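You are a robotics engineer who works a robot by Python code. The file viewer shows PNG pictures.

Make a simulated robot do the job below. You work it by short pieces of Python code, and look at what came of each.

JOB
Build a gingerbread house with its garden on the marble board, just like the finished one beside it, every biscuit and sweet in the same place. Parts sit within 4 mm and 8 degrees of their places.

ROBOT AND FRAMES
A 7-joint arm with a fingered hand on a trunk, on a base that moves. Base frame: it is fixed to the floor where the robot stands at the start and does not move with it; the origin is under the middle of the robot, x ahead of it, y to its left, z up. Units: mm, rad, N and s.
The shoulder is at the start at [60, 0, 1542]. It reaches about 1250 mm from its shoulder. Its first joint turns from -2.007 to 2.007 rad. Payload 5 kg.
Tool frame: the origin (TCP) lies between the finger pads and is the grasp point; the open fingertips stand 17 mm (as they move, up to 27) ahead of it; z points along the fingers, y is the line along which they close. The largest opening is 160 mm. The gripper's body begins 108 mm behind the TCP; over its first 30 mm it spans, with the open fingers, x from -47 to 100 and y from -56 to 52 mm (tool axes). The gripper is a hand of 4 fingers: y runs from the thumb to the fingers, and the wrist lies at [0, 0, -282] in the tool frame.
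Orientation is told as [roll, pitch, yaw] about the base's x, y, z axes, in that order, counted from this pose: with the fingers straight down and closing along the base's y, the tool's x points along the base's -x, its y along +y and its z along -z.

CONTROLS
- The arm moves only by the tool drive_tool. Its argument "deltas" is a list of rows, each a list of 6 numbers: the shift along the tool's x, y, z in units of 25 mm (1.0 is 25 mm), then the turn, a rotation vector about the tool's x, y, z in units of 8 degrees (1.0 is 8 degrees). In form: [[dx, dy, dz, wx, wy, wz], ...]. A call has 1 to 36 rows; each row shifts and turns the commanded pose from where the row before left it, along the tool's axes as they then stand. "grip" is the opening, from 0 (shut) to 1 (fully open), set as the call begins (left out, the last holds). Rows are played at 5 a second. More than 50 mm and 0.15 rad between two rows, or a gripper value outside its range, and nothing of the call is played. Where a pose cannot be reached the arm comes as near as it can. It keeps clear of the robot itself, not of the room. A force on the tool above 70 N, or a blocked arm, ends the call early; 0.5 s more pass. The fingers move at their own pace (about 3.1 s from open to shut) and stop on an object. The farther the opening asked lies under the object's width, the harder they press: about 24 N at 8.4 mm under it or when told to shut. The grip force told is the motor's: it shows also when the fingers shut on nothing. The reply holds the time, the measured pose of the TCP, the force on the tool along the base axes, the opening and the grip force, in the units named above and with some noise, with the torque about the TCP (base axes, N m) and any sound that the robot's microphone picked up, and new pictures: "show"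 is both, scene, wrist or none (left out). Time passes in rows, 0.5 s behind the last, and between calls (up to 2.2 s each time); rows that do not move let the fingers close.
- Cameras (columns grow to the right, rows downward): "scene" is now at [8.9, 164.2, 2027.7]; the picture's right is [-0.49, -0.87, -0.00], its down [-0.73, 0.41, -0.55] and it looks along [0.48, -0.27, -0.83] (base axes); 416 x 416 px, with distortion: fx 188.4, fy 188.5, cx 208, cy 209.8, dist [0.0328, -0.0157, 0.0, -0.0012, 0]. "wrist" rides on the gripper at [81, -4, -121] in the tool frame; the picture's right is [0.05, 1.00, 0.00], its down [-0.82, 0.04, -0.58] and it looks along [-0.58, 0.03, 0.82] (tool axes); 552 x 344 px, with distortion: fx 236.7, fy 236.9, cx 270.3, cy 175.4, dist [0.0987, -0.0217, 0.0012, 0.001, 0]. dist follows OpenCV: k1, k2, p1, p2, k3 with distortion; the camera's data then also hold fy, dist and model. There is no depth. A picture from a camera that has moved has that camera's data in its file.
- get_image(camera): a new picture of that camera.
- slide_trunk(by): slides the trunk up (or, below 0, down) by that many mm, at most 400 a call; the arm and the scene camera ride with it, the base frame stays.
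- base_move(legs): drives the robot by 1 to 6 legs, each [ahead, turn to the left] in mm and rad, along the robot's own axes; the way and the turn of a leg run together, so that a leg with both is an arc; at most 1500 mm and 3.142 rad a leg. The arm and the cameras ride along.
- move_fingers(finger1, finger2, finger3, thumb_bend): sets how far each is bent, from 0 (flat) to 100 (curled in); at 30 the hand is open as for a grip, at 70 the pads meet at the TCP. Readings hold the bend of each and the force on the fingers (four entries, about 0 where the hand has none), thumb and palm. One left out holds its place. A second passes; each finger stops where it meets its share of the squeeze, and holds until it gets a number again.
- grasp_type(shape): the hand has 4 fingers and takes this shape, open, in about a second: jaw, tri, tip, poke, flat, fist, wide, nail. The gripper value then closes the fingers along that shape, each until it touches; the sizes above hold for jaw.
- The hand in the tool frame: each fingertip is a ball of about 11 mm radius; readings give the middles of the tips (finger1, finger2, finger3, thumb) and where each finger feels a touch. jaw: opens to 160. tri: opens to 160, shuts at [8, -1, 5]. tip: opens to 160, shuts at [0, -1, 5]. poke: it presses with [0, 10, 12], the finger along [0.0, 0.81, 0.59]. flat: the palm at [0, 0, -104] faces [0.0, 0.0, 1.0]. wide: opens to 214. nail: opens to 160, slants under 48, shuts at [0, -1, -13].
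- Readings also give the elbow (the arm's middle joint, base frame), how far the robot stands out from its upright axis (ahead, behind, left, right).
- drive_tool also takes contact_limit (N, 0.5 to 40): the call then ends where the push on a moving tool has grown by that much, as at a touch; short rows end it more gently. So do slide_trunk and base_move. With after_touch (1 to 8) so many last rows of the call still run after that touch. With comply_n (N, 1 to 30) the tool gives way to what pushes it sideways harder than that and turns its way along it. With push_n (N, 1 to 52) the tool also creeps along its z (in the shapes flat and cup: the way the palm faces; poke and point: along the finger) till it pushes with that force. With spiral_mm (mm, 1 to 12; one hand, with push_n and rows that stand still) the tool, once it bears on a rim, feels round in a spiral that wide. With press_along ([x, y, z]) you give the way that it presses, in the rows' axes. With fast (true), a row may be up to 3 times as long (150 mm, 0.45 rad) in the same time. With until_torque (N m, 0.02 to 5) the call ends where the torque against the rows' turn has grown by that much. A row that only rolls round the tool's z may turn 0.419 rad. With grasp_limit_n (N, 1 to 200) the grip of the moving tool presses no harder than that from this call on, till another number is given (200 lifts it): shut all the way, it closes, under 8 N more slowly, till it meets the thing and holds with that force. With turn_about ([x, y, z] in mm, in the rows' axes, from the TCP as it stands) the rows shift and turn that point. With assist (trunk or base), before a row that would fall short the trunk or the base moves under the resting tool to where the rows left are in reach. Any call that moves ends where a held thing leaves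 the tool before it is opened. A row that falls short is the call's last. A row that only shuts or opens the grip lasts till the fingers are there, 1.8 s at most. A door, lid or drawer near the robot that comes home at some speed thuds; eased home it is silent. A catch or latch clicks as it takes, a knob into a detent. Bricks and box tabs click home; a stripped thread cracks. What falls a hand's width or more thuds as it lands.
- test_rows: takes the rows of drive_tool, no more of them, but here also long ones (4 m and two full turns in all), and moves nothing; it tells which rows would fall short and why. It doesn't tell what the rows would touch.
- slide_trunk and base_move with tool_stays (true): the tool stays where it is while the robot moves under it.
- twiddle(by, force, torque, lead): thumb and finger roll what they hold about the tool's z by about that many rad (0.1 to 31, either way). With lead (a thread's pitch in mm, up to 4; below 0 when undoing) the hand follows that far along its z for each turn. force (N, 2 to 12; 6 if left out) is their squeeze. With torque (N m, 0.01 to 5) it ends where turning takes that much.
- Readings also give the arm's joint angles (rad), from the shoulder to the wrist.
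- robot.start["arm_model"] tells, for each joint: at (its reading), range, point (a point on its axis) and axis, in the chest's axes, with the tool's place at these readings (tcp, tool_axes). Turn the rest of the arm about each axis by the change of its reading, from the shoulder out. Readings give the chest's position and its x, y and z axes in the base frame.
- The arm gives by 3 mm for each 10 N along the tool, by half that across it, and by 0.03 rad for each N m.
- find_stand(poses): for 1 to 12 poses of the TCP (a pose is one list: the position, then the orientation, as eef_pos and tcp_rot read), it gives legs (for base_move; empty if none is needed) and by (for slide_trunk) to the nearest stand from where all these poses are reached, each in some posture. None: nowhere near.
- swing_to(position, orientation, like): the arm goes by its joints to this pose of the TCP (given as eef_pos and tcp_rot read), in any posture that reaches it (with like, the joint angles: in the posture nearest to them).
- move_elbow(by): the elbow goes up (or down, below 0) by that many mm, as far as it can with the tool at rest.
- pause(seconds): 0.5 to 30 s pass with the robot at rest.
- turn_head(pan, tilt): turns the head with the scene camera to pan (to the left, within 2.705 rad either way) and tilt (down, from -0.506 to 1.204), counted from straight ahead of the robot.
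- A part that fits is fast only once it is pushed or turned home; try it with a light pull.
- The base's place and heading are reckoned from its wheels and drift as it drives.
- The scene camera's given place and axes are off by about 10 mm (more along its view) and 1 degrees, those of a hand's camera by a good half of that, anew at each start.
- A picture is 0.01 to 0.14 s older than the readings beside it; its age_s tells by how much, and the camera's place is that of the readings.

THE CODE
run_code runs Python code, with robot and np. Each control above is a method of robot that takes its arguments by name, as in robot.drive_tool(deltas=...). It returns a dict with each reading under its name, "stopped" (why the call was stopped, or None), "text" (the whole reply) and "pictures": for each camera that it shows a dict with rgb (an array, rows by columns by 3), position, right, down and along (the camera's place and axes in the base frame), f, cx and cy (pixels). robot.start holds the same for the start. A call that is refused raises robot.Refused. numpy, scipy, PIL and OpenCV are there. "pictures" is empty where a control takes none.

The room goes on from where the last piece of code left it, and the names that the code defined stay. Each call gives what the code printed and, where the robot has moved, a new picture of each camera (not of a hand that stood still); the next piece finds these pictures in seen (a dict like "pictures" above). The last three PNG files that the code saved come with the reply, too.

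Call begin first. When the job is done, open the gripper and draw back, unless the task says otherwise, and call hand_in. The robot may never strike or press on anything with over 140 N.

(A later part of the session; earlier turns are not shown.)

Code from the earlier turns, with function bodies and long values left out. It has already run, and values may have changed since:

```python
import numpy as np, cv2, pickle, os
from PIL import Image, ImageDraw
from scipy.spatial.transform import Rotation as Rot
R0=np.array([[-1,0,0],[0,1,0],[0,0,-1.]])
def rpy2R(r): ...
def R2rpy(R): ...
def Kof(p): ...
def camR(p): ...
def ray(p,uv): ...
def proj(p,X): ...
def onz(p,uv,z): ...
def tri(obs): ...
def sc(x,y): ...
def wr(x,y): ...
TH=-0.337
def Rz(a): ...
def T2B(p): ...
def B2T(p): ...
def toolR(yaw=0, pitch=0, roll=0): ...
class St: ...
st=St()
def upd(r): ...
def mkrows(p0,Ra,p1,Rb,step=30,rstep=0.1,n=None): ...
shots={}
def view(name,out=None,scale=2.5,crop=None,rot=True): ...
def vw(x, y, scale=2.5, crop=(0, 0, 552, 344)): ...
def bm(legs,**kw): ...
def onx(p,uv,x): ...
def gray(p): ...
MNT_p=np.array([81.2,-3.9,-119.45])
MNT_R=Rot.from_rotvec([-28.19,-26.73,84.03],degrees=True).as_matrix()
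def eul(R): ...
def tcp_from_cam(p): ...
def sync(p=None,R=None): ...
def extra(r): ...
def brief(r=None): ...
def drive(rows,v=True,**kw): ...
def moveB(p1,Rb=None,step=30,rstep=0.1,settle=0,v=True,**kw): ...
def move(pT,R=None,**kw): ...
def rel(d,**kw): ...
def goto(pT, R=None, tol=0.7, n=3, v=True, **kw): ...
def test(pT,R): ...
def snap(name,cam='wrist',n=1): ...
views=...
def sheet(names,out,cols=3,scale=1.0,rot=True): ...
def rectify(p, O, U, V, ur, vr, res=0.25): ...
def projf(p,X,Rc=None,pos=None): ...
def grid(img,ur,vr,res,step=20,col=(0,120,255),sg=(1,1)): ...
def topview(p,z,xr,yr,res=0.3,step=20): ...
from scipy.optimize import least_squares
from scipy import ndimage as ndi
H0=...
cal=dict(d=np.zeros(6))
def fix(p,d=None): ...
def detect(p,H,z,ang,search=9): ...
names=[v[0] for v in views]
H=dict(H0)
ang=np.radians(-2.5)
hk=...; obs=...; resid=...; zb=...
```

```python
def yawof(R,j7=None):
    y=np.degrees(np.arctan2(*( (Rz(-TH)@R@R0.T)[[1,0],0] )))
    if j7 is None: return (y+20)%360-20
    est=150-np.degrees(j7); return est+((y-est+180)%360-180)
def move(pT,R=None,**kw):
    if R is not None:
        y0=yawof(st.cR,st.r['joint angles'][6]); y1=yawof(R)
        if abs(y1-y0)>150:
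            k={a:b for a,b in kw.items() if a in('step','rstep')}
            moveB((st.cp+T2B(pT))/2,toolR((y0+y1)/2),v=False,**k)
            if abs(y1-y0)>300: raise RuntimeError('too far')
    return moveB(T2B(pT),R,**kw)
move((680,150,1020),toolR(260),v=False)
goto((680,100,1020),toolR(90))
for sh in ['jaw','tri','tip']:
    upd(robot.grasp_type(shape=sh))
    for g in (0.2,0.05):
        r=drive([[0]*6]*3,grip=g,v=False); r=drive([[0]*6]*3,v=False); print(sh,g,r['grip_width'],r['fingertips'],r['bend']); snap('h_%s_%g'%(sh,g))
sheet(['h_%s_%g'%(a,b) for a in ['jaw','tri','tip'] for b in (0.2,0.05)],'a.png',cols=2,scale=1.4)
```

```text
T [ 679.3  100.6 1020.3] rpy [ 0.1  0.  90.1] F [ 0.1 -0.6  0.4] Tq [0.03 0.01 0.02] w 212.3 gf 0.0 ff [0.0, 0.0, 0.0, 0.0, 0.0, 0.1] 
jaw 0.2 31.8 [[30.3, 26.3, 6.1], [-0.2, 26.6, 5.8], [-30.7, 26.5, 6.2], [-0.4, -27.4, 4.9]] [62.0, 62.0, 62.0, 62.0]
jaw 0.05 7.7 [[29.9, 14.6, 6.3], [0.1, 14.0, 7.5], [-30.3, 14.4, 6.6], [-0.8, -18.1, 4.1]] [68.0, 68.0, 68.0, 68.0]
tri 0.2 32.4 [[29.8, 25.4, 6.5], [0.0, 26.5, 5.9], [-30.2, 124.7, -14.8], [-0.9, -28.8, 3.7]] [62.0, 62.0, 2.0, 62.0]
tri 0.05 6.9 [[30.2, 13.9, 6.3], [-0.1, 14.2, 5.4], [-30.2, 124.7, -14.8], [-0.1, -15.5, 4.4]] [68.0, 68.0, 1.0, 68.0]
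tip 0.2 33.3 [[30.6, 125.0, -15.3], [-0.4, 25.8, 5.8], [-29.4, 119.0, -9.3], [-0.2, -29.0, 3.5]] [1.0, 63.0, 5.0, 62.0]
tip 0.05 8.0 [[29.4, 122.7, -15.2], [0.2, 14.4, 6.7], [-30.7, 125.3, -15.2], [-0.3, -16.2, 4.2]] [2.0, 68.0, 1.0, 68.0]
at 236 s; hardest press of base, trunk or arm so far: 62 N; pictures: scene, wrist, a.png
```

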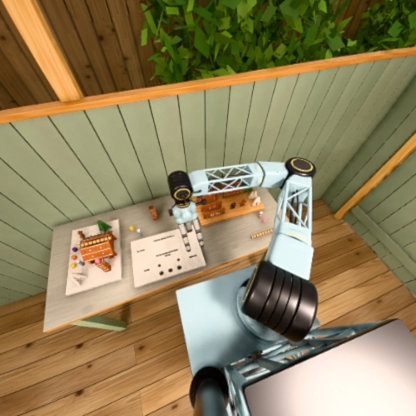

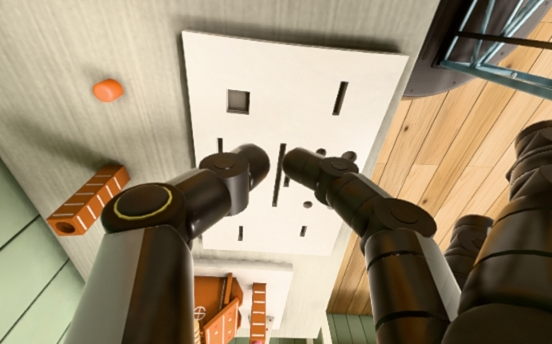

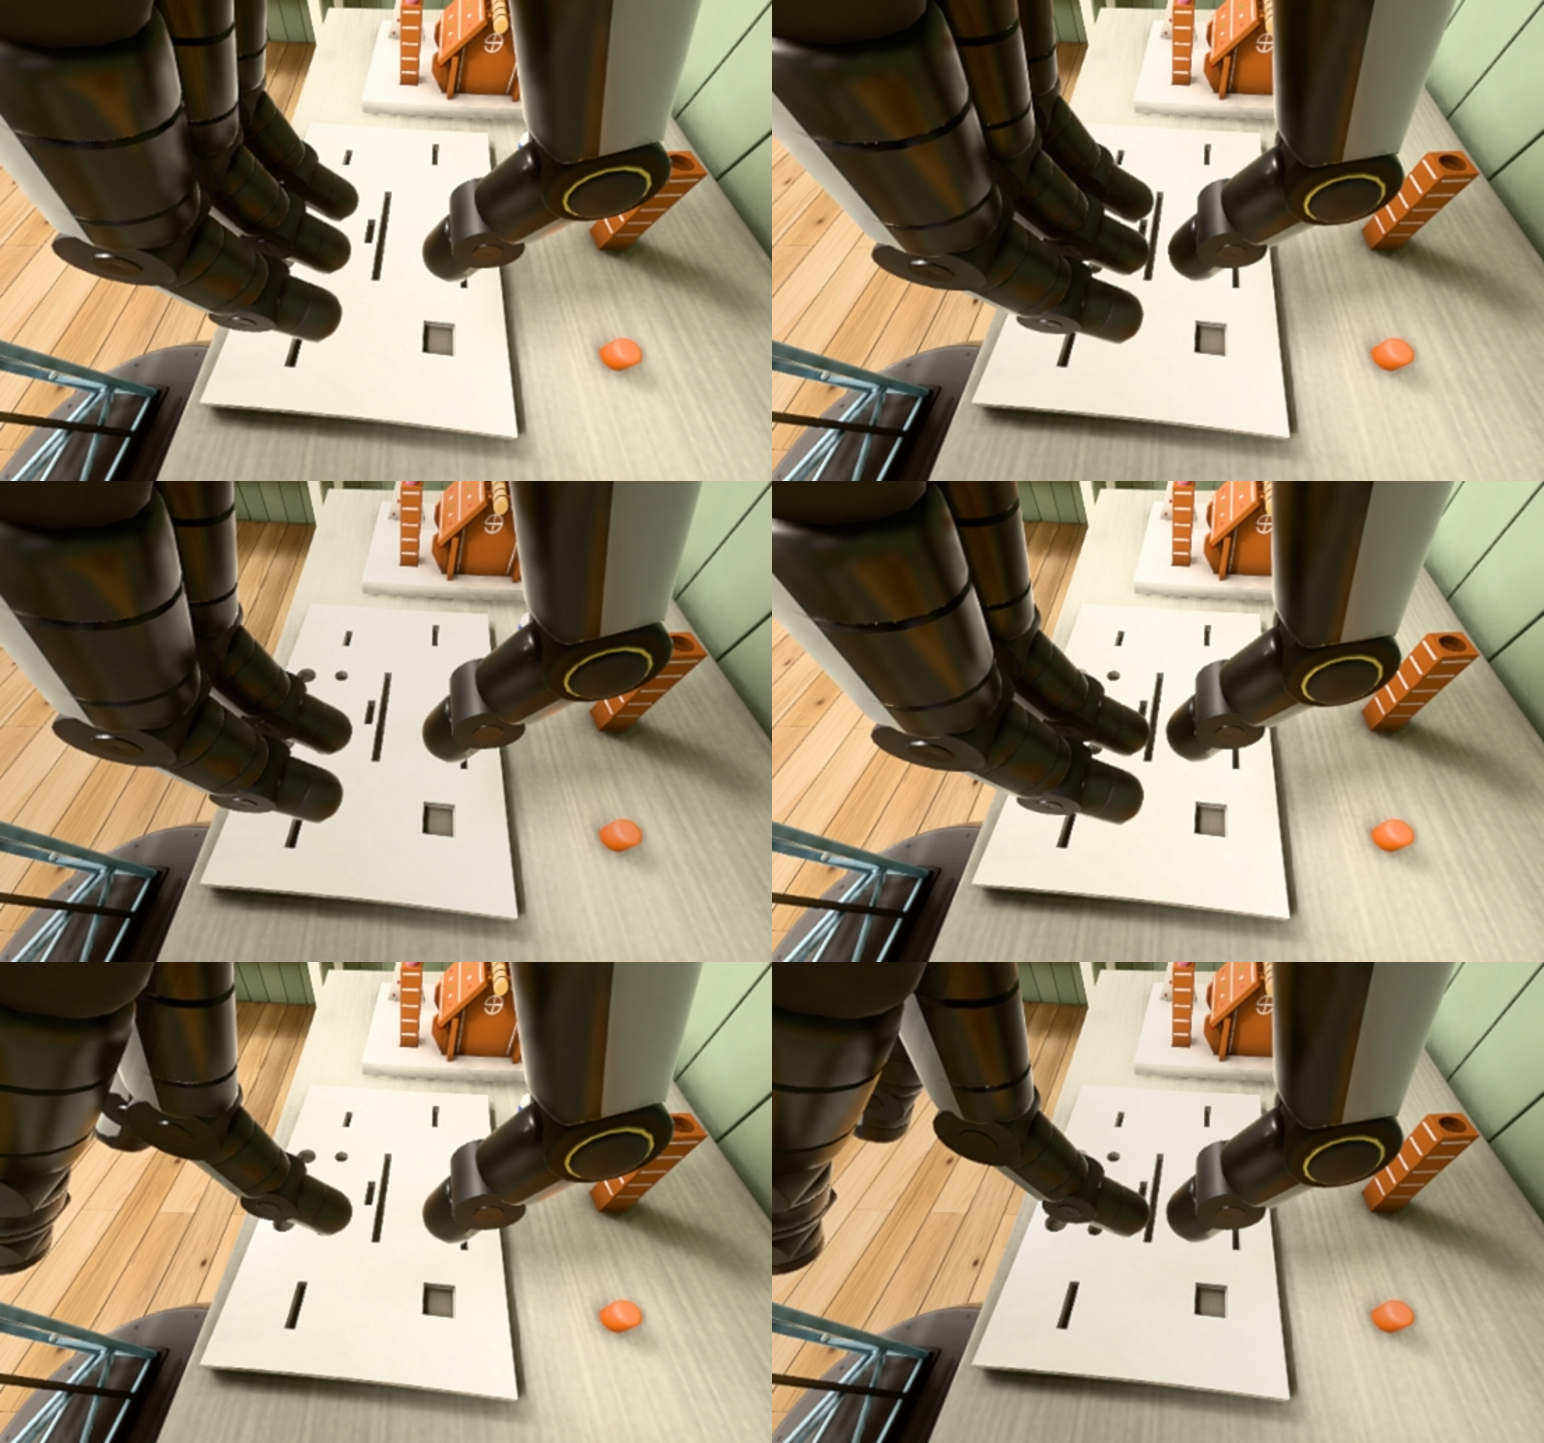

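```python
upd(robot.grasp_type(shape='wide'))
views2=[('k0',(850,-190,1020),(90,0)),('k1',(860,-330,1020),(90,15)),('k2',(860,-480,1000),(90,-10)),('k3',(700,-330,980),(5,-10)),('k4',(820,-330,1020),(5,10)),('k5',(700,-100,980),(5,-10)),('k6',(820,-100,1020),(5,10)),('k7',(920,-100,1040),(180,0)),('k8',(920,-300,1040),(180,0)),('k9',(860,-220,1020),(270,0)),('k10',(860,-80,1020),(270,10)),('k11',(860,60,1000),(270,-10))]
for n,pT,(yw,pt) in views2:
    goto(pT,toolR(yw,pt),v=False); snap(n,n=2); print(n,st.r['joint angles'])
sheet([v[0] for v in views2],'a.png')
```

```text
k0 [1.122, 1.672, 1.592, 1.885, 1.482, -1.623, 0.707]
k1 [1.176, 1.573, 1.499, 1.799, 1.332, -1.644, 0.567]
k2 [1.283, 1.679, 1.614, 1.34, 1.627, -1.592, 0.007]
k3 [1.641, 1.77, 1.536, 2.168, 1.325, -1.496, 1.955]
k4 [1.213, 1.604, 1.531, 1.689, 1.595, -1.7, 1.913]
k5 [1.295, 1.724, 1.466, 2.409, 1.246, -1.518, 2.552]
k6 [0.97, 1.613, 1.543, 1.883, 1.649, -1.682, 2.344]
k7 [0.901, 1.569, 1.581, 1.738, 1.578, -1.585, -0.787]
k8 [1.098, 1.559, 1.562, 1.585, 1.578, -1.566, -1.131]
k9 [1.134, 1.532, 1.529, 1.833, 1.597, -1.524, -2.496]
k10 [1.026, 1.576, 1.569, 1.897, 1.681, -1.45, -2.33]
k11 [0.639, 1.489, 1.424, 1.892, 1.539, -1.562, -1.941]
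at 296 s; hardest press of base, trunk or arm so far: 62 N; pictures: scene, wrist, a.png
```

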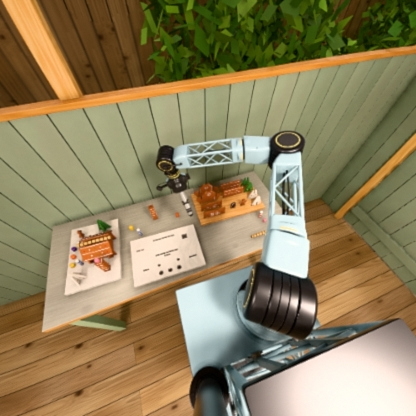

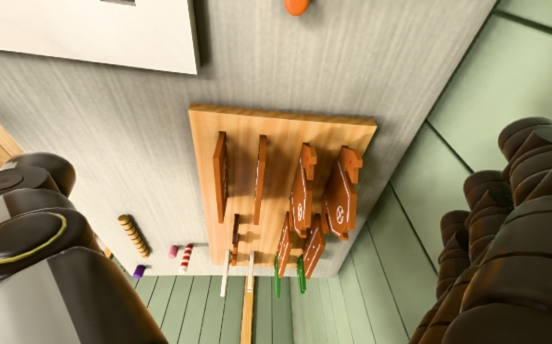

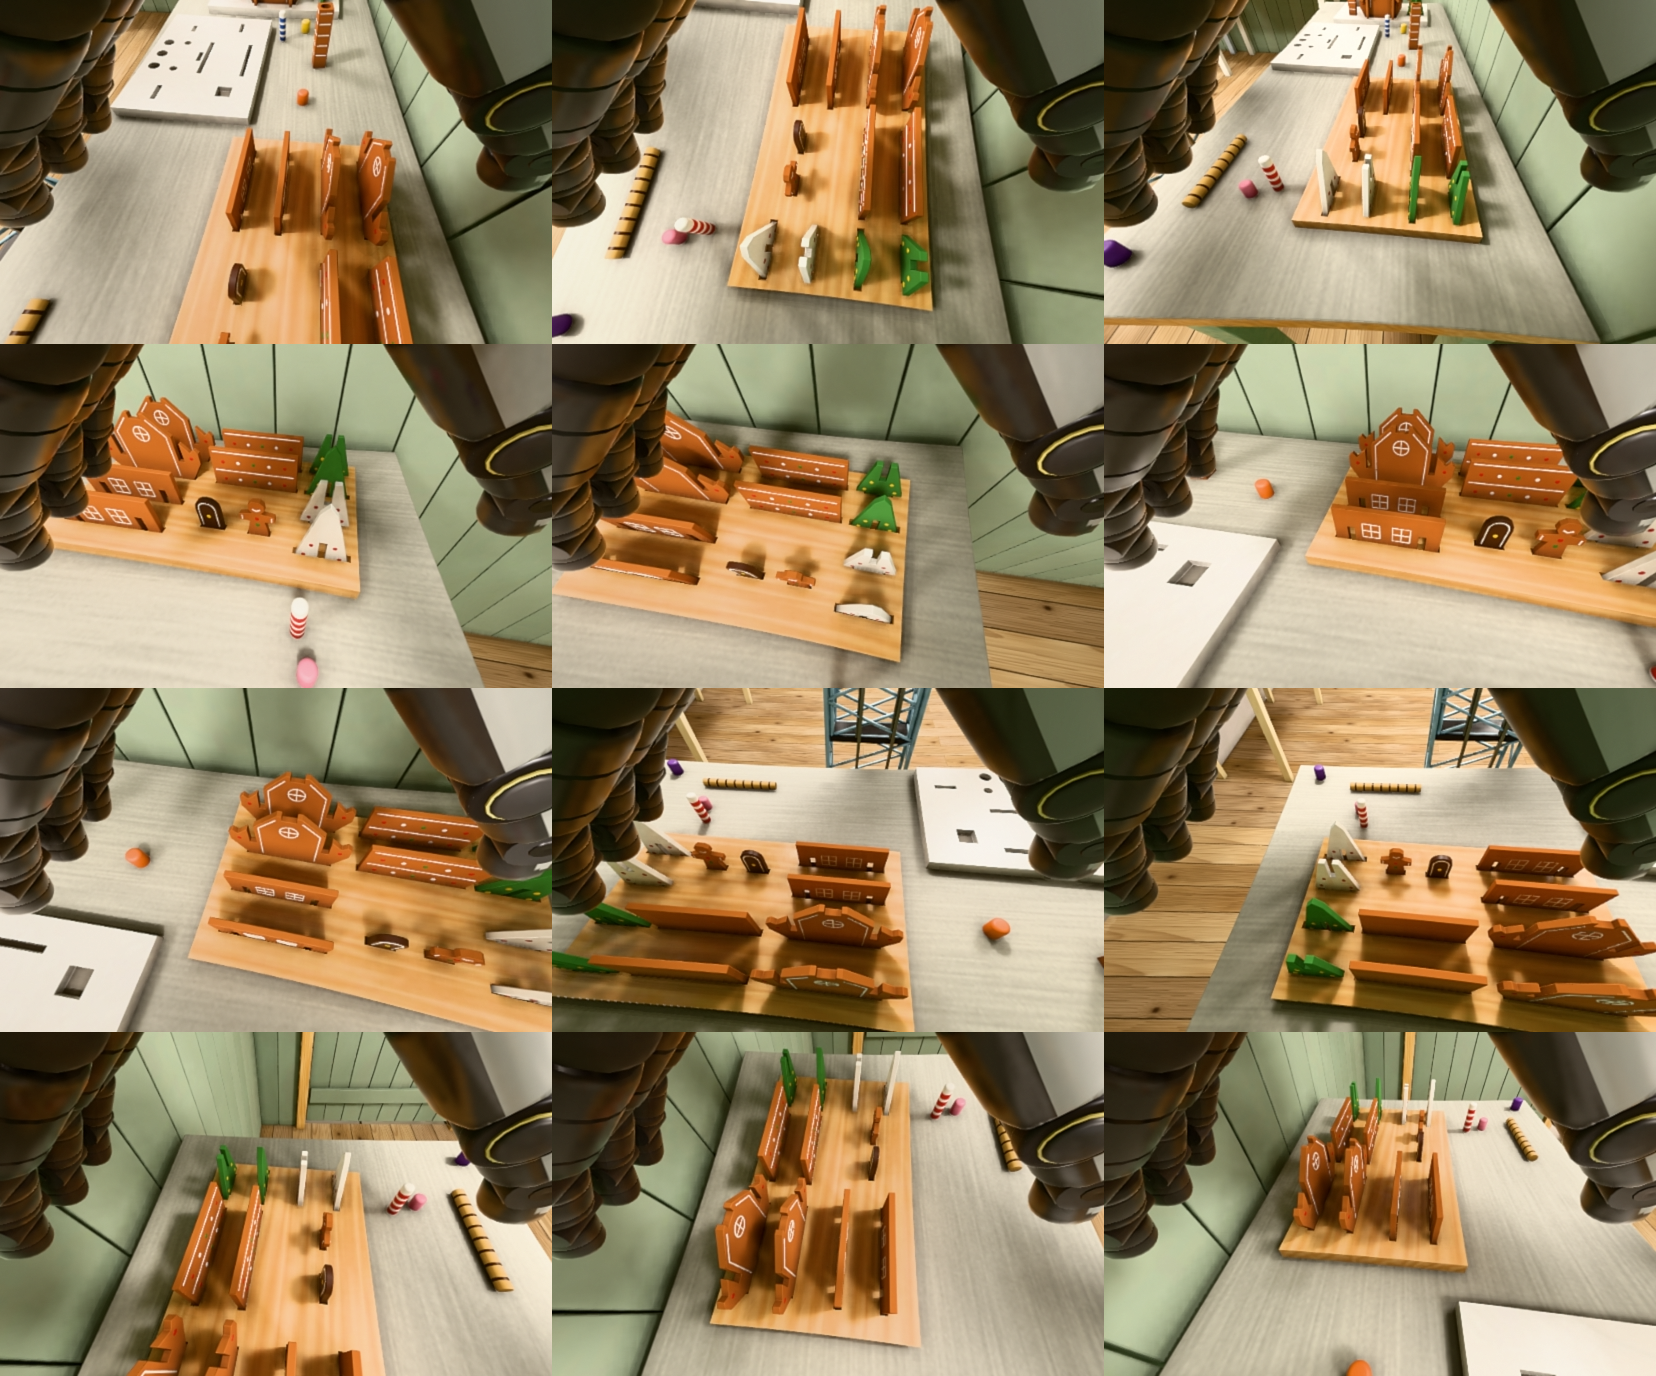

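```python
F=lambda n: fix(shots[n])
ims=[topview(F(n),840,(730,1030),(-440,20),res=0.6) for n in ['k1','k4','k6','k10']]
S=Image.new('RGB',(ims[0].width*2,ims[0].height*2))
for i,im in enumerate(ims): S.paste(im,(im.width*(i%2),im.height*(i//2)))
S.save('a.png')
view('k1','b.png',scale=4,crop=(120,10,440,344))
```

```text
at 296 s; hardest press of base, trunk or arm so far: 62 N; pictures: a.png, b.png
```

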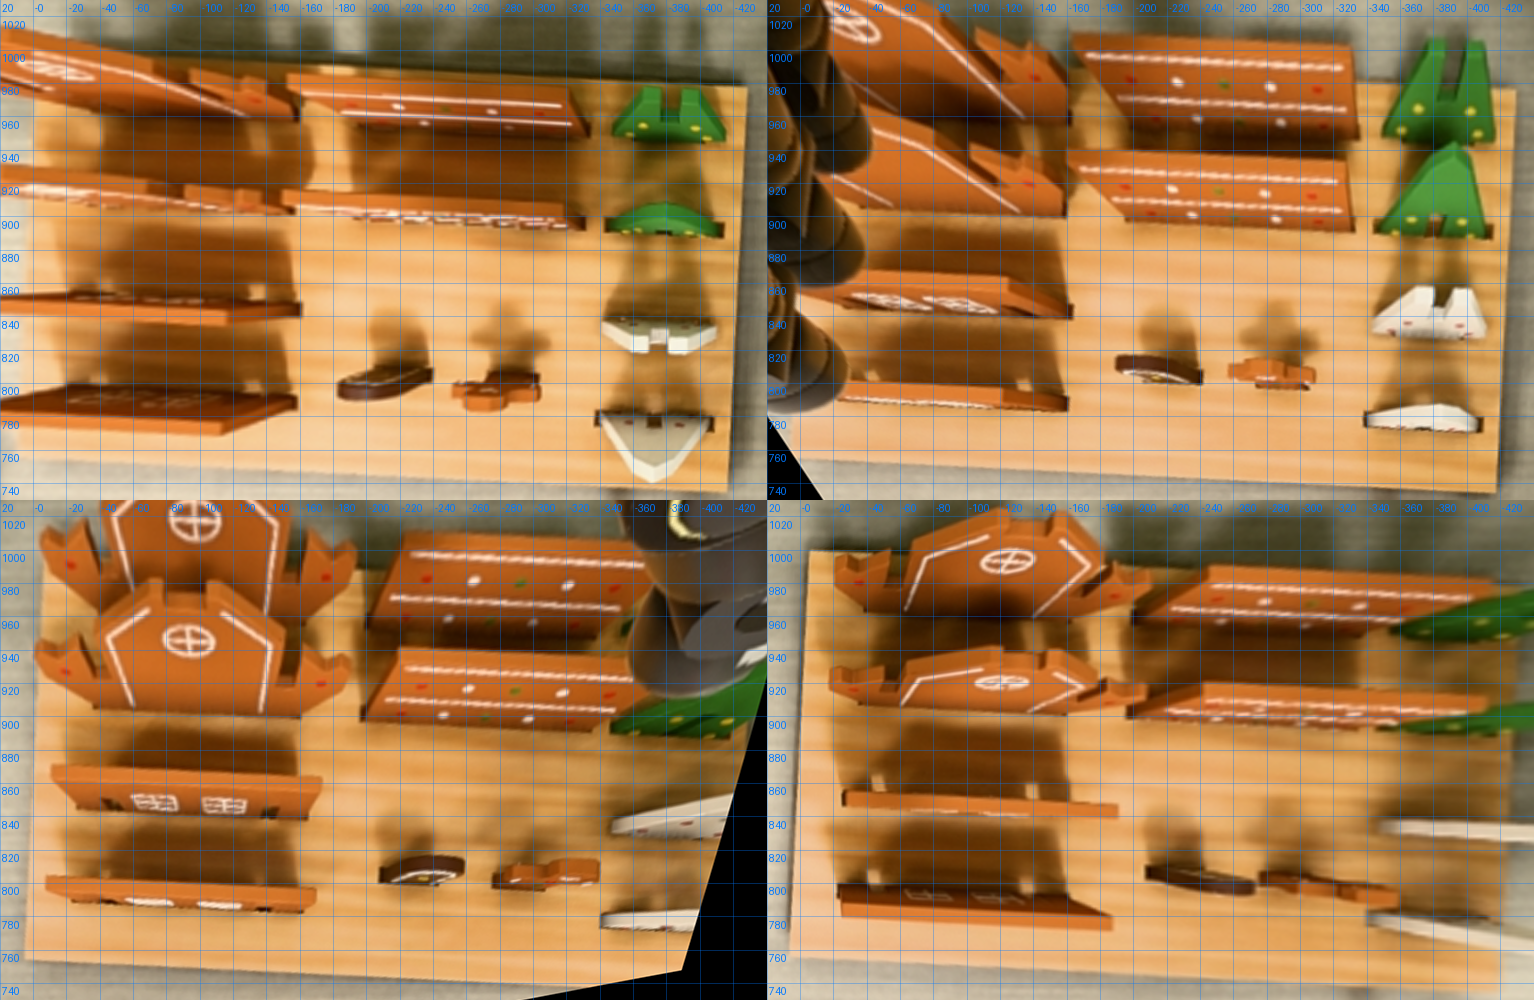

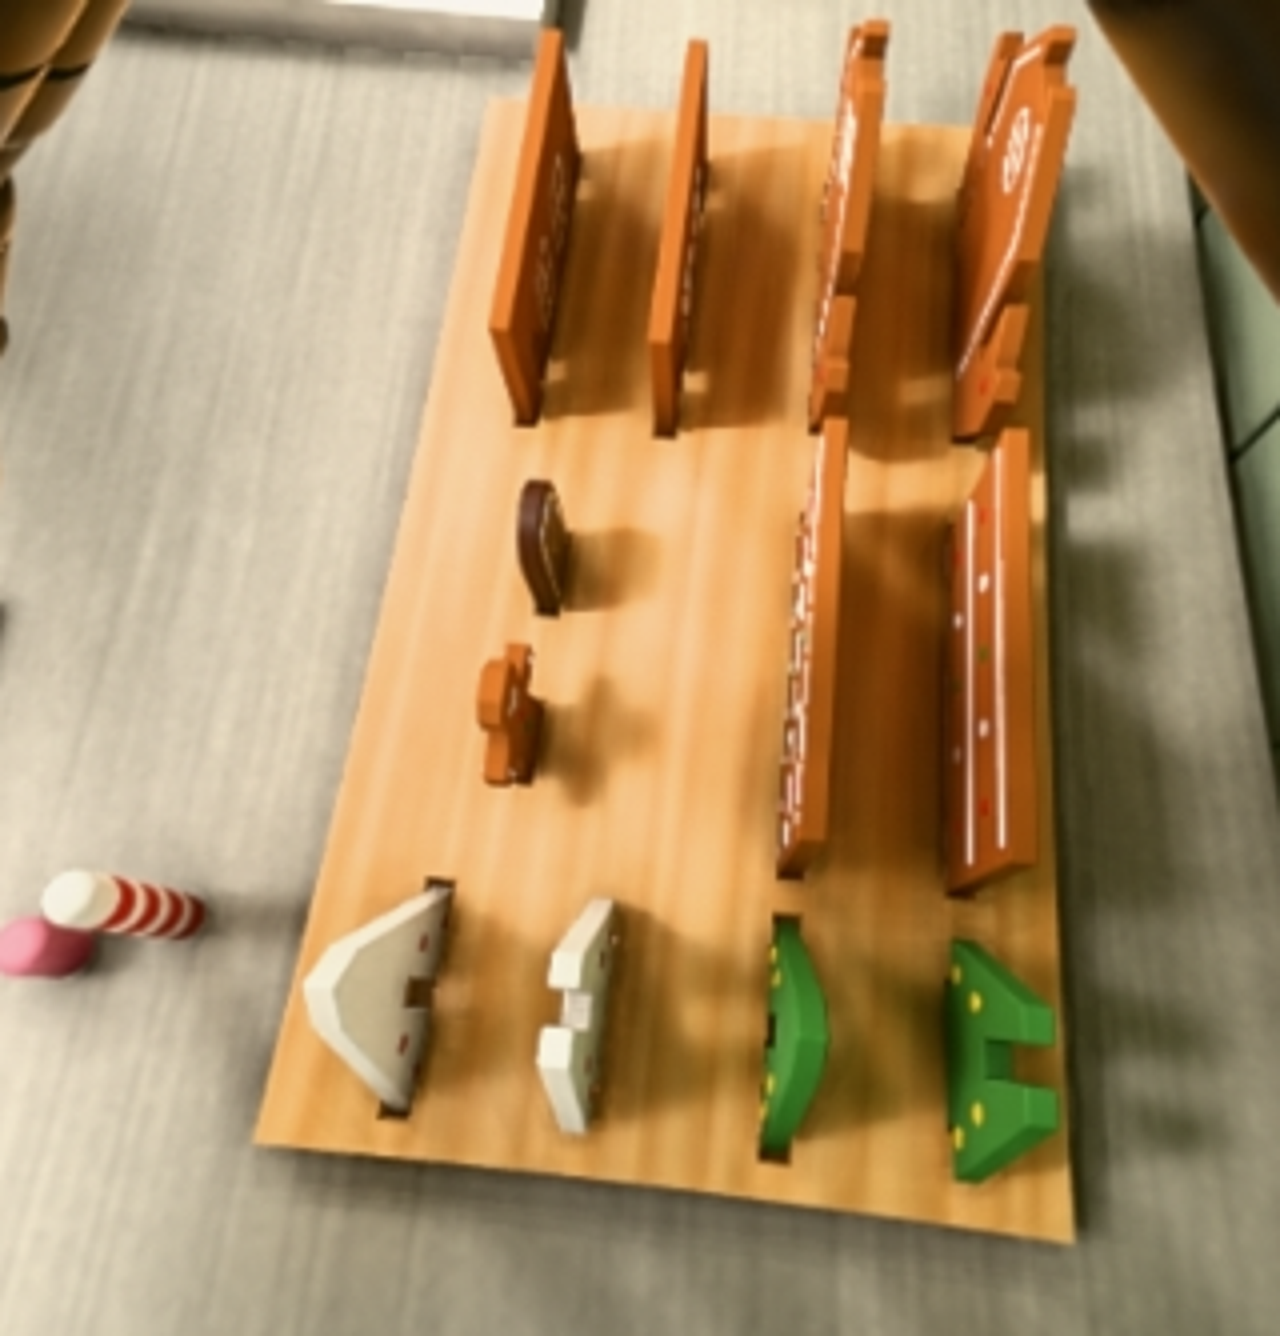

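```python
Hb={k:T2B([v[0],v[1],zb]) for k,v in H.items()}
TH=-0.337-np.radians(2.5)
H={k:tuple(B2T(Hb[k])[:2])+H[k][2:] for k in H}
for k in H: print(k,np.round(H[k],1))
ims=[topview(F(n),840,(750,1030),(-400,60),res=0.6) for n in ['k1','k4','k6','k10']]
S=Image.new('RGB',(ims[0].width*2,ims[0].height*2))
for i,im in enumerate(ims): S.paste(im,(im.width*(i%2),im.height*(i//2)))
S.save('a.png')
def frontview(p,x,yr,zr,res=0.25,step=10):
    ur=(-yr[1],-yr[0]); return grid(rectify(p,(x,0,0),(0,-1,0),(0,0,1),ur,zr,res),ur,zr,res,step,sg=(-1,1))
def sideview(p,y,xr,zr,res=0.25,step=10):
    return grid(rectify(p,(0,y,0),(1,0,0),(0,0,1),xr,zr,res),xr,zr,res,step)
def stack(ims,out,cols=2):
    w=max(i.width for i in ims);h=max(i.height for i in ims)
    S=Image.new('RGB',(w*cols,h*((len(ims)+cols-1)//cols)))
    for i,im in enumerate(ims): S.paste(im,(w*(i%cols),h*(i//cols)))
    S.save(out)
stack([frontview(F(n),x,(-160,50),(830,960),res=0.3) for n,x in [('k5',907),('k6',907),('k5',791),('k6',966)]],'b.png')
```

```text
gB [741.  262.7 123.    9. ]
gF [649.6 262.5 123.    9. ]
door [635.4 263.1  33.    9. ]
green [705.8 397.4  41.    9. ]
white [586.  133.2  41.    9. ]
man [588.9 380.4  29.    9. ]
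chim [714.8 149.1  29.   29. ]
red [592.7 314.2  16.   16. ]
blue [592.3 212.4  16.   16. ]
purple [549.9 310.3  23.   23. ]
orange [549.7 263.5  23.   23. ]
yellow [549.5 216.6  23.   23. ]
at 296 s; hardest press of base, trunk or arm so far: 62 N; pictures: a.png, b.png
```

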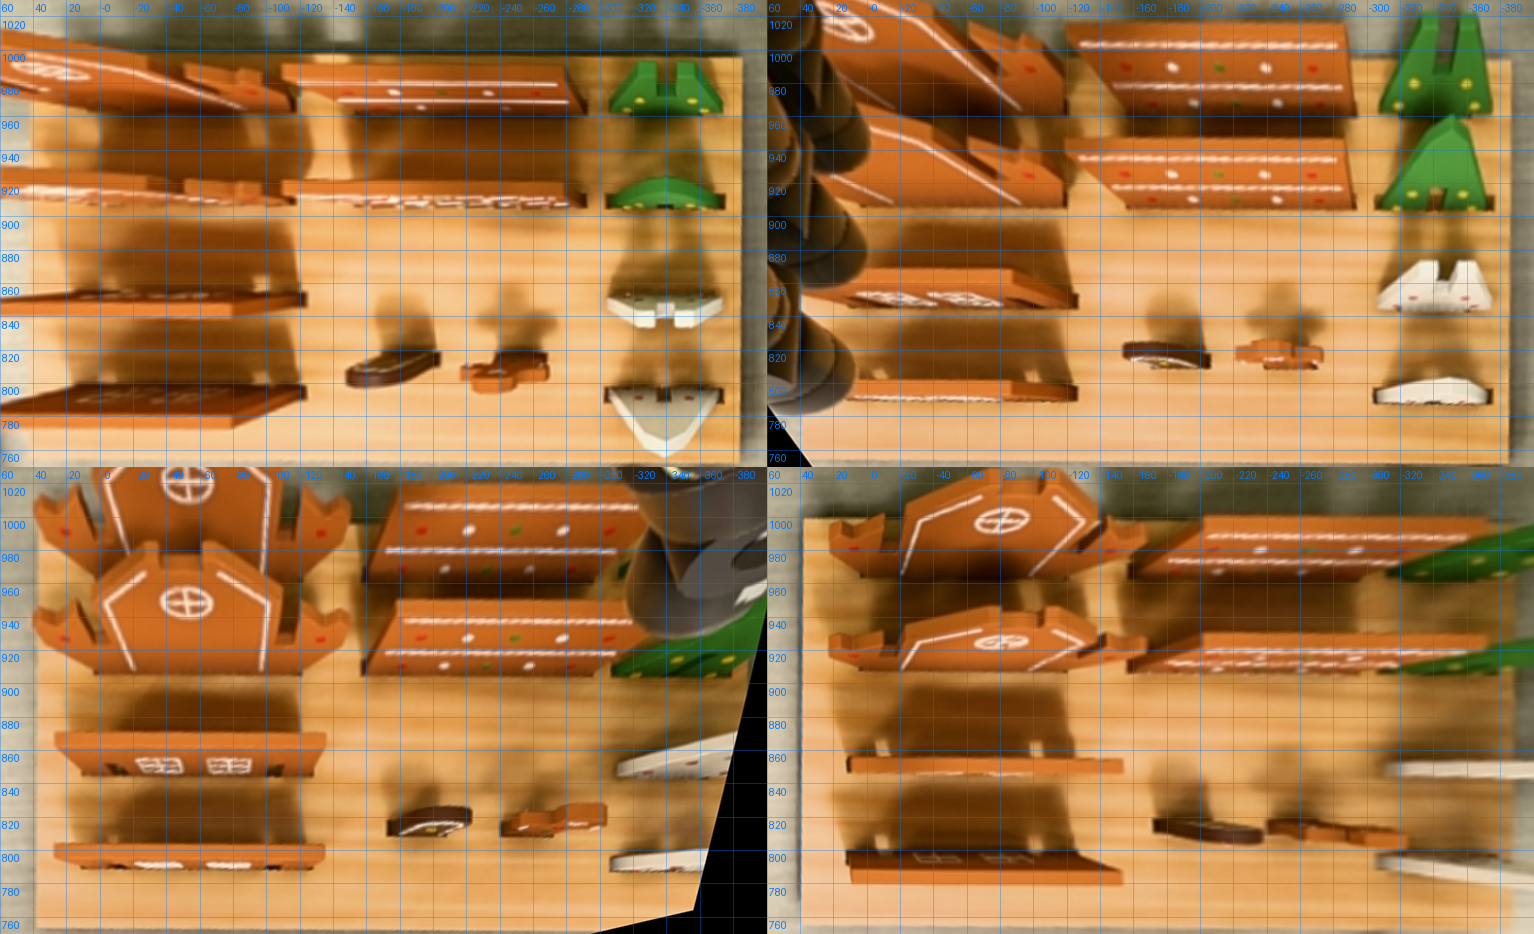

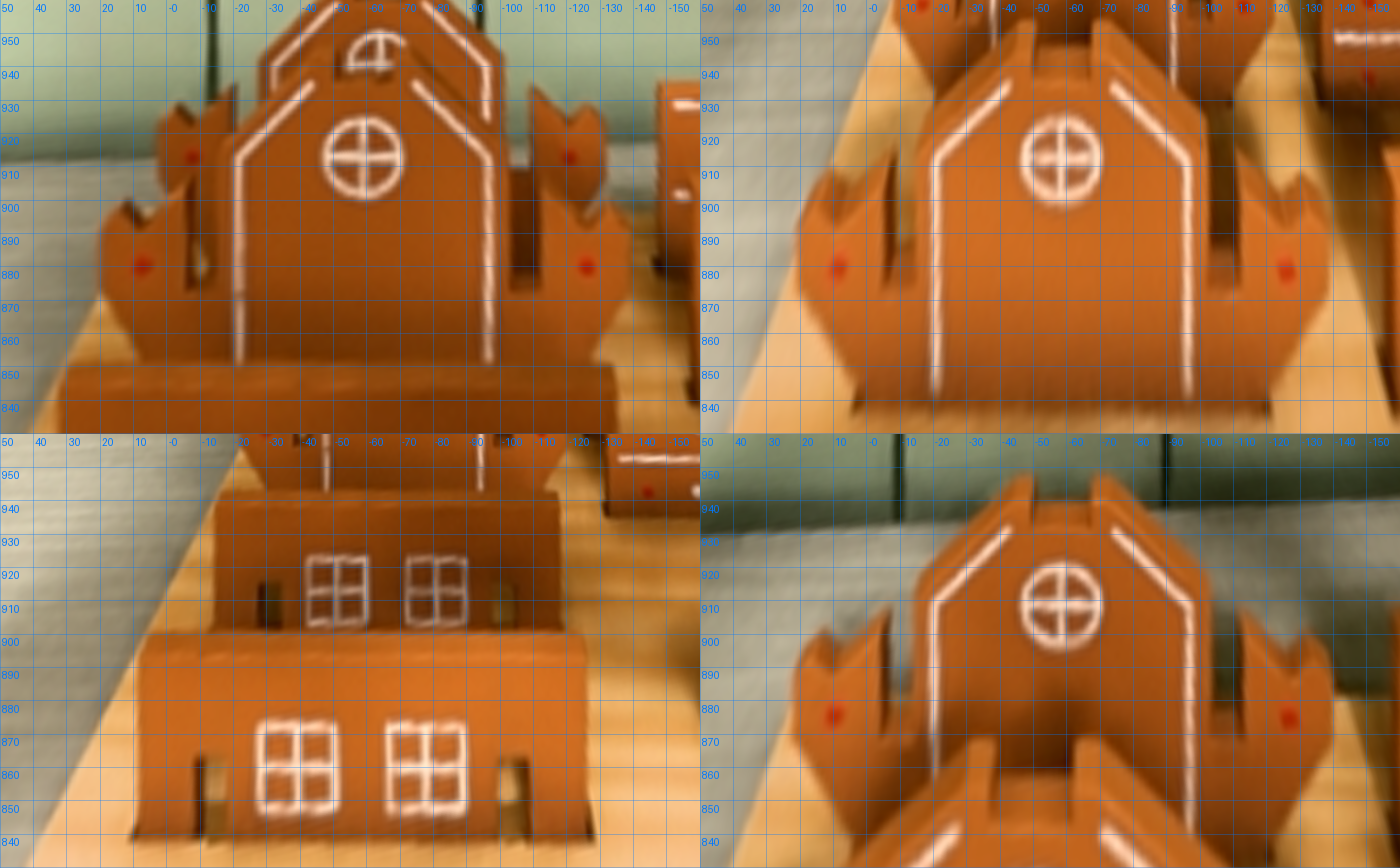

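```python
move((760,150,1030),toolR(180),v=False)
upd(robot.grasp_type(shape='jaw')); drive([[0]*6]*3,grip=0.15,v=False)
goto((660,170,880),toolR(90))
def touch(d,lim=2,step=1.0,**kw):
    r=moveB(st.cp+T2B(d),None,step=step,contact_limit=lim,**kw); return r
r=touch((0,0,-30)); print(r['fingertips'],r['eef_pos'])
r=upd(robot.pause(seconds=1)); print(r['mean force'],r['eef_pos'],r['fingertips'],r['finger forces']); p=snap('t'); print(B2T(p['tcp']))
rel((0,0,30))
```

```text
T [659.8 169.6 878.2] rpy [-0.2  0.1 89.9] F [-0.2 -0.1  0.5] Tq [ 0.   -0.01 -0.01] w 25.0 gf 0.1 ff [0.0, 0.0, 0.1, 0.0, 0.1, 0.1] 
T [658.8 169.6 858.5] rpy [-0.1  0.1 90. ] F [0.3 0.6 0.8] Tq [-0.    0.01  0.05] w 25.0 gf 0.2 ff [0.0, 0.0, 1.0, 0.0, 0.1, 0.0] ['touch: [-, -, [-32.2, 21.4, 18.4], -]', "stopped in row 22: the force on the tool changed by as much as was asked; the commanded pose now lies on the row's line, as far along as the tool got"]
[[30.2, 23.4, 5.8], [0.2, 21.9, 5.8], [-29.8, 22.4, 5.9], [-0.3, -25.1, 4.1]] [675.3, -88.3, 858.8]
[0.04, 0.09, 0.49] [675.8, -88.3, 859.5] [[30.2, 23.4, 5.8], [0.2, 21.9, 5.8], [-30.6, 23.4, 6.6], [-0.3, -25.1, 4.1]] [0.0, 0.0, 0.2, 0.1, 0.1, 0.0]
[659.56 170.31 858.75]
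T [658.5 170.6 890.5] rpy [ 0.2 -0.2 90. ] F [-0.2 -0.2  0. ] Tq [-0.07  0.01  0.01] w 25.2 gf 0.1 ff [0.0, 0.0, 0.1, 0.0, 0.0, 0.0]
at 316 s; hardest press of base, trunk or arm so far: 62 N; pictures: scene, wrist
```

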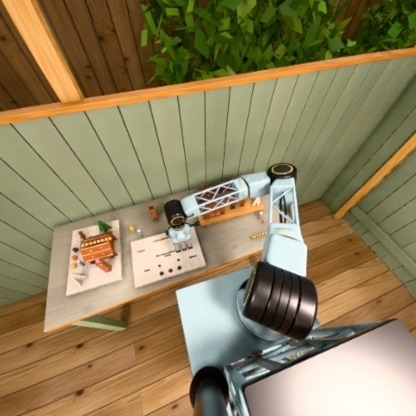

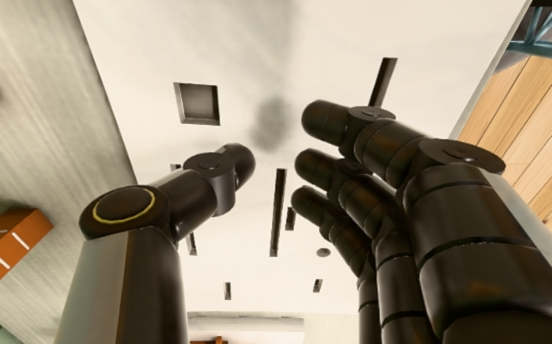

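```python
obs={n:detect(F(n),H,zb,0,search=6) for n in names}
def resid2(x): return np.r_[resid(x),(x[6]-841.3)/0.6*0.35]
x0=np.r_[cal['d']/[1,1,1,.01,.01,.01],zb,np.ravel([H[k][:2] for k in hk])]
so=least_squares(resid2,x0,loss='soft_l1',f_scale=0.7); x=so.x; print(x[:7],so.fun.std())
cal['d']=x[:6]*[1,1,1,.01,.01,.01]; zb=x[6]
for i,k in enumerate(hk): H[k]=(x[7+2*i],x[8+2*i])+H[k][2:]
def overlay(p,lines,out=None,scale=4,crop=(160,40,400,240),rot=True,col=(0,255,255)):
    im=Image.fromarray(p['rgb']).crop(crop); im=im.resize((int(im.width*scale),int(im.height*scale)),Image.BICUBIC); d=ImageDraw.Draw(im)
    for L in lines:
        L=np.array(L,float); 
        LL=np.vstack([np.linspace(L[i],L[i+1],6) for i in range(len(L)-1)])
        uv=(projf(p,LL)+0.5-crop[:2])*scale-0.5
        d.line([tuple(q) for q in uv],fill=col,width=1)
    if rot: im=im.rotate(180)
    if out: im.save(out)
    return im
def sphere(p,c,r):
    v=c-p['position']; D=np.linalg.norm(v); v/=D; a=np.cross(v,[0.3,0.2,1]); a/=np.linalg.norm(a); b=np.cross(v,a)
    return [c-v*r*r/D+r*np.sqrt(1-r*r/D/D)*(a*np.cos(t)+b*np.sin(t)) for t in np.linspace(0,2*np.pi,30)]
p=fix(snap('t'))
tips=np.array([[30,23.2,6],[0,23.2,6],[-30,23.2,6],[0,-25.2,4]])
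def holeline(k):
    x,y,L,W=H[k]
    if k in('red','blue','purple','orange','yellow'): return [T2B([x+L/2*np.cos(t),y+L/2*np.sin(t),zb]) for t in np.linspace(0,2*np.pi,24)]
    return [T2B([x+a*W/2,y+b*L/2,zb]) for a,b in[(-1,-1),(-1,1),(1,1),(1,-1),(-1,-1)]]
overlay(p,[sphere(p,p['tcp']+p['tR']@t,11) for t in tips]+[holeline(k) for k in H],'a.png',scale=5,crop=(150,40,410,280))
```

```text
[  1.24  -3.41  -8.17  -0.43   0.87   0.03 840.33] 0.32825169260444303
at 316 s; hardest press of base, trunk or arm so far: 62 N; pictures: a.png
```

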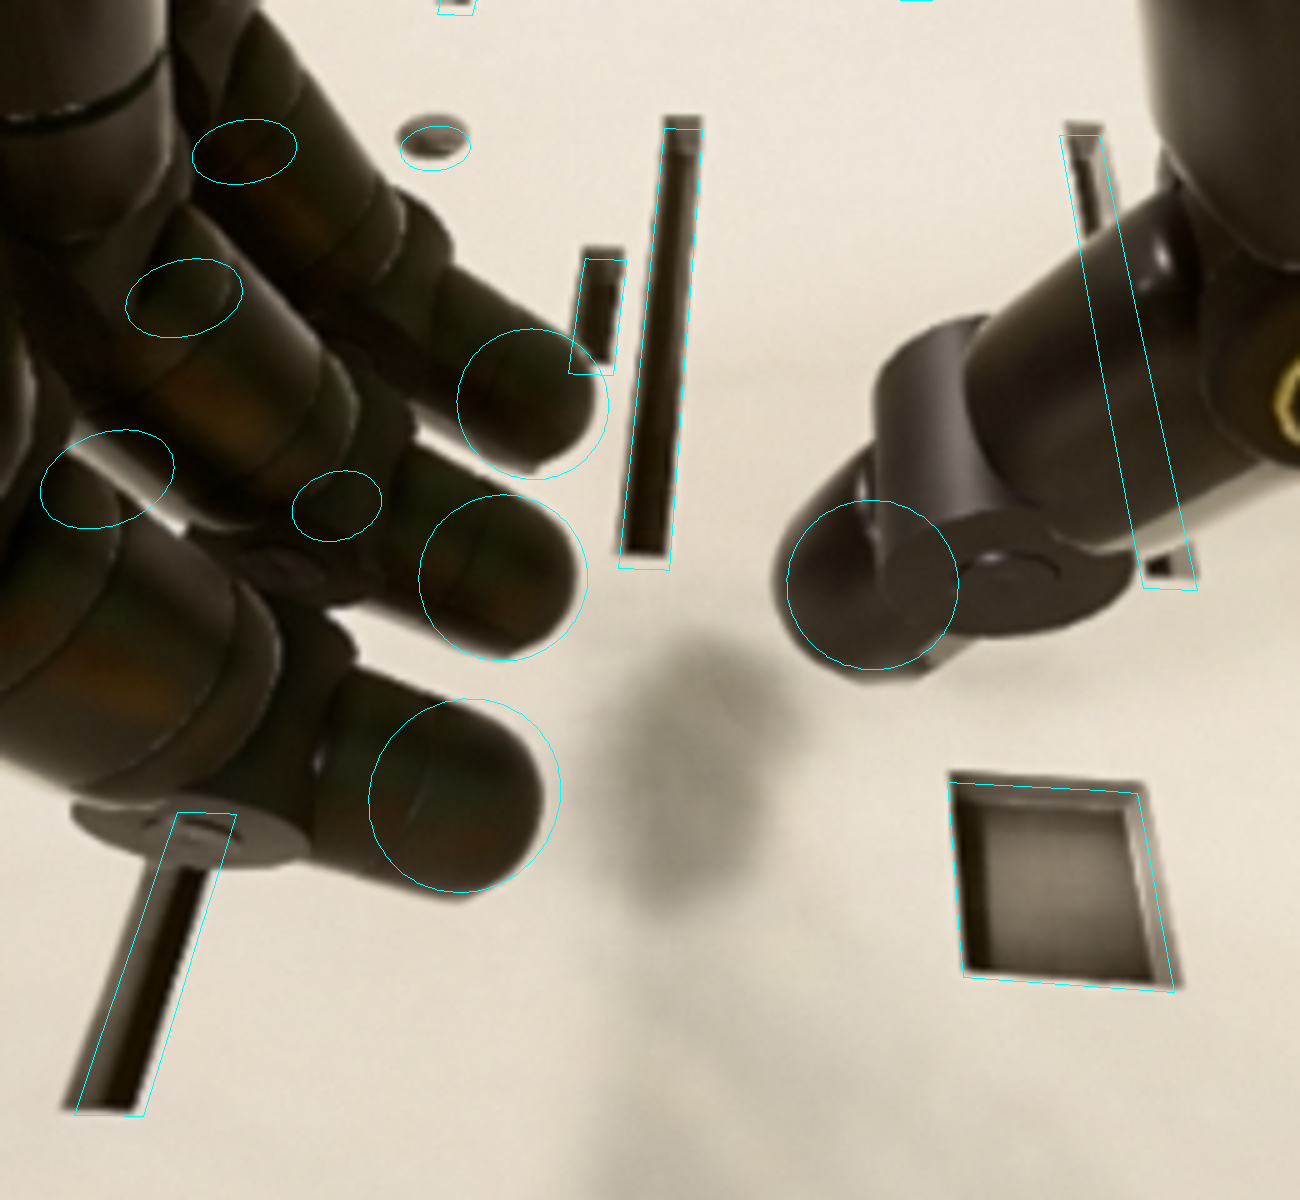

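```python
rel((0,0,30),v=False); upd(robot.grasp_type(shape='wide'))
views3=[('d0',(660,180,885),(90,0)),('d1',(650,260,885),(90,0)),('d2',(650,260,930),(90,0)),('d3',(650,260,1000),(90,0)),('d4',(640,250,900),(45,0)),('d5',(620,250,885),(5,0)),('d6',(660,250,930),(5,0)),('d7',(660,250,900),(135,0)),('d8',(670,250,885),(180,0)),('d9',(620,250,930),(180,0)),('d10',(650,260,885),(270,0)),('d11',(650,320,920),(270,0))]
for n,pT,(yw,pt) in views3:
    goto(pT,toolR(yw,pt),v=False); snap(n,n=2); print(n,st.r['joint angles'],B2T(st.r['eef_pos'])-B2T(shots[n]['tcp']),B2T(st.r['chest position']))
rel((0,0,100),v=False)
for n in [v[0] for v in views3]:
    o=detect(F(n),H,zb,0,search=7); print(n,len(o),np.mean([b[:2] for uv,b in o.values()],0),np.std([b[:2] for uv,b in o.values()],0))
```

```text
d0 [0.672, 1.754, 1.281, 2.265, 1.25, -1.47, 1.627] [-0.86  0.21 -0.98] [ 181.52   -3.3  1328.5 ]
d1 [0.49, 1.784, 1.328, 2.203, 1.26, -1.503, 1.74] [ 0.77 -1.49 -0.49] [ 181.55   -2.86 1325.8 ]
d2 [0.489, 1.738, 1.401, 2.236, 1.332, -1.543, 1.756] [0.72 0.46 1.75] [ 182.04   -4.06 1326.7 ]
d3 [0.485, 1.688, 1.517, 2.264, 1.443, -1.606, 1.772] [-1.39  0.22 -0.24] [ 181.03   -4.25 1332.2 ]
d4 [0.527, 1.848, 1.37, 2.241, 1.229, -1.59, 2.515] [0.51 0.15 0.41] [ 181.13   -4.21 1331.9 ]
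d5 [-0.583, 0.857, 0.016, 2.269, 2.494, -0.017, 2.714] [ 0.4   1.24 -1.07] [ 181.15   -3.99 1332.5 ]
d6 [-0.41, 0.768, 0.164, 2.218, 2.522, -0.204, 2.621] [ 0.65  0.27 -0.61] [ 182.     -3.97 1327.8 ]
d7 [-0.098, 0.913, 0.508, 2.204, 1.791, -0.401, 0.962] [0.29 0.87 0.41] [ 182.06   -3.84 1327.8 ]
d8 [-0.026, 0.984, 0.581, 2.171, 1.717, -0.478, 0.208] [-0.47  0.65 -0.48] [ 182.02   -3.75 1327.8 ]
d9 [-0.044, 0.869, 0.621, 2.306, 1.703, -0.468, 0.316] [ 0.37  0.01 -0.7 ] [ 182.61   -4.15 1325.9 ]
d10 [-0.005, 1.012, 0.644, 2.203, 1.618, -0.538, -1.251] [ 0.42 -0.09 -0.2 ] [ 182.32   -3.95 1325.9 ]
d11 [-0.052, 0.991, 0.737, 2.145, 1.782, -0.614, -1.323] [-0.11  1.67  0.36] [ 182.45   -4.01 1325.9 ]
d0 12 [0.24 1.74] [1.03 1.36]
d1 8 [-0.35  0.35] [0.66 0.5 ]
d2 10 [ 0.68 -1.98] [0.12 0.33]
d3 10 [ 1.33 -0.93] [0.19 0.5 ]
d4 10 [-0.83  0.45] [0.64 0.55]
d5 9 [1.06 0.42] [0.96 1.3 ]
d6 7 [-0.54  1.11] [0.5  0.84]
d7 10 [-0.24 -0.27] [0.74 1.12]
d8 10 [ 0.9  -0.48] [0.71 0.69]
d9 9 [ 1.36 -0.29] [0.27 0.53]
d10 8 [0.55 0.99] [1.16 0.99]
d11 9 [ 1.33 -0.68] [0.7  1.11]
at 371 s; hardest press of base, trunk or arm so far: 62 N; pictures: scene, wrist
```

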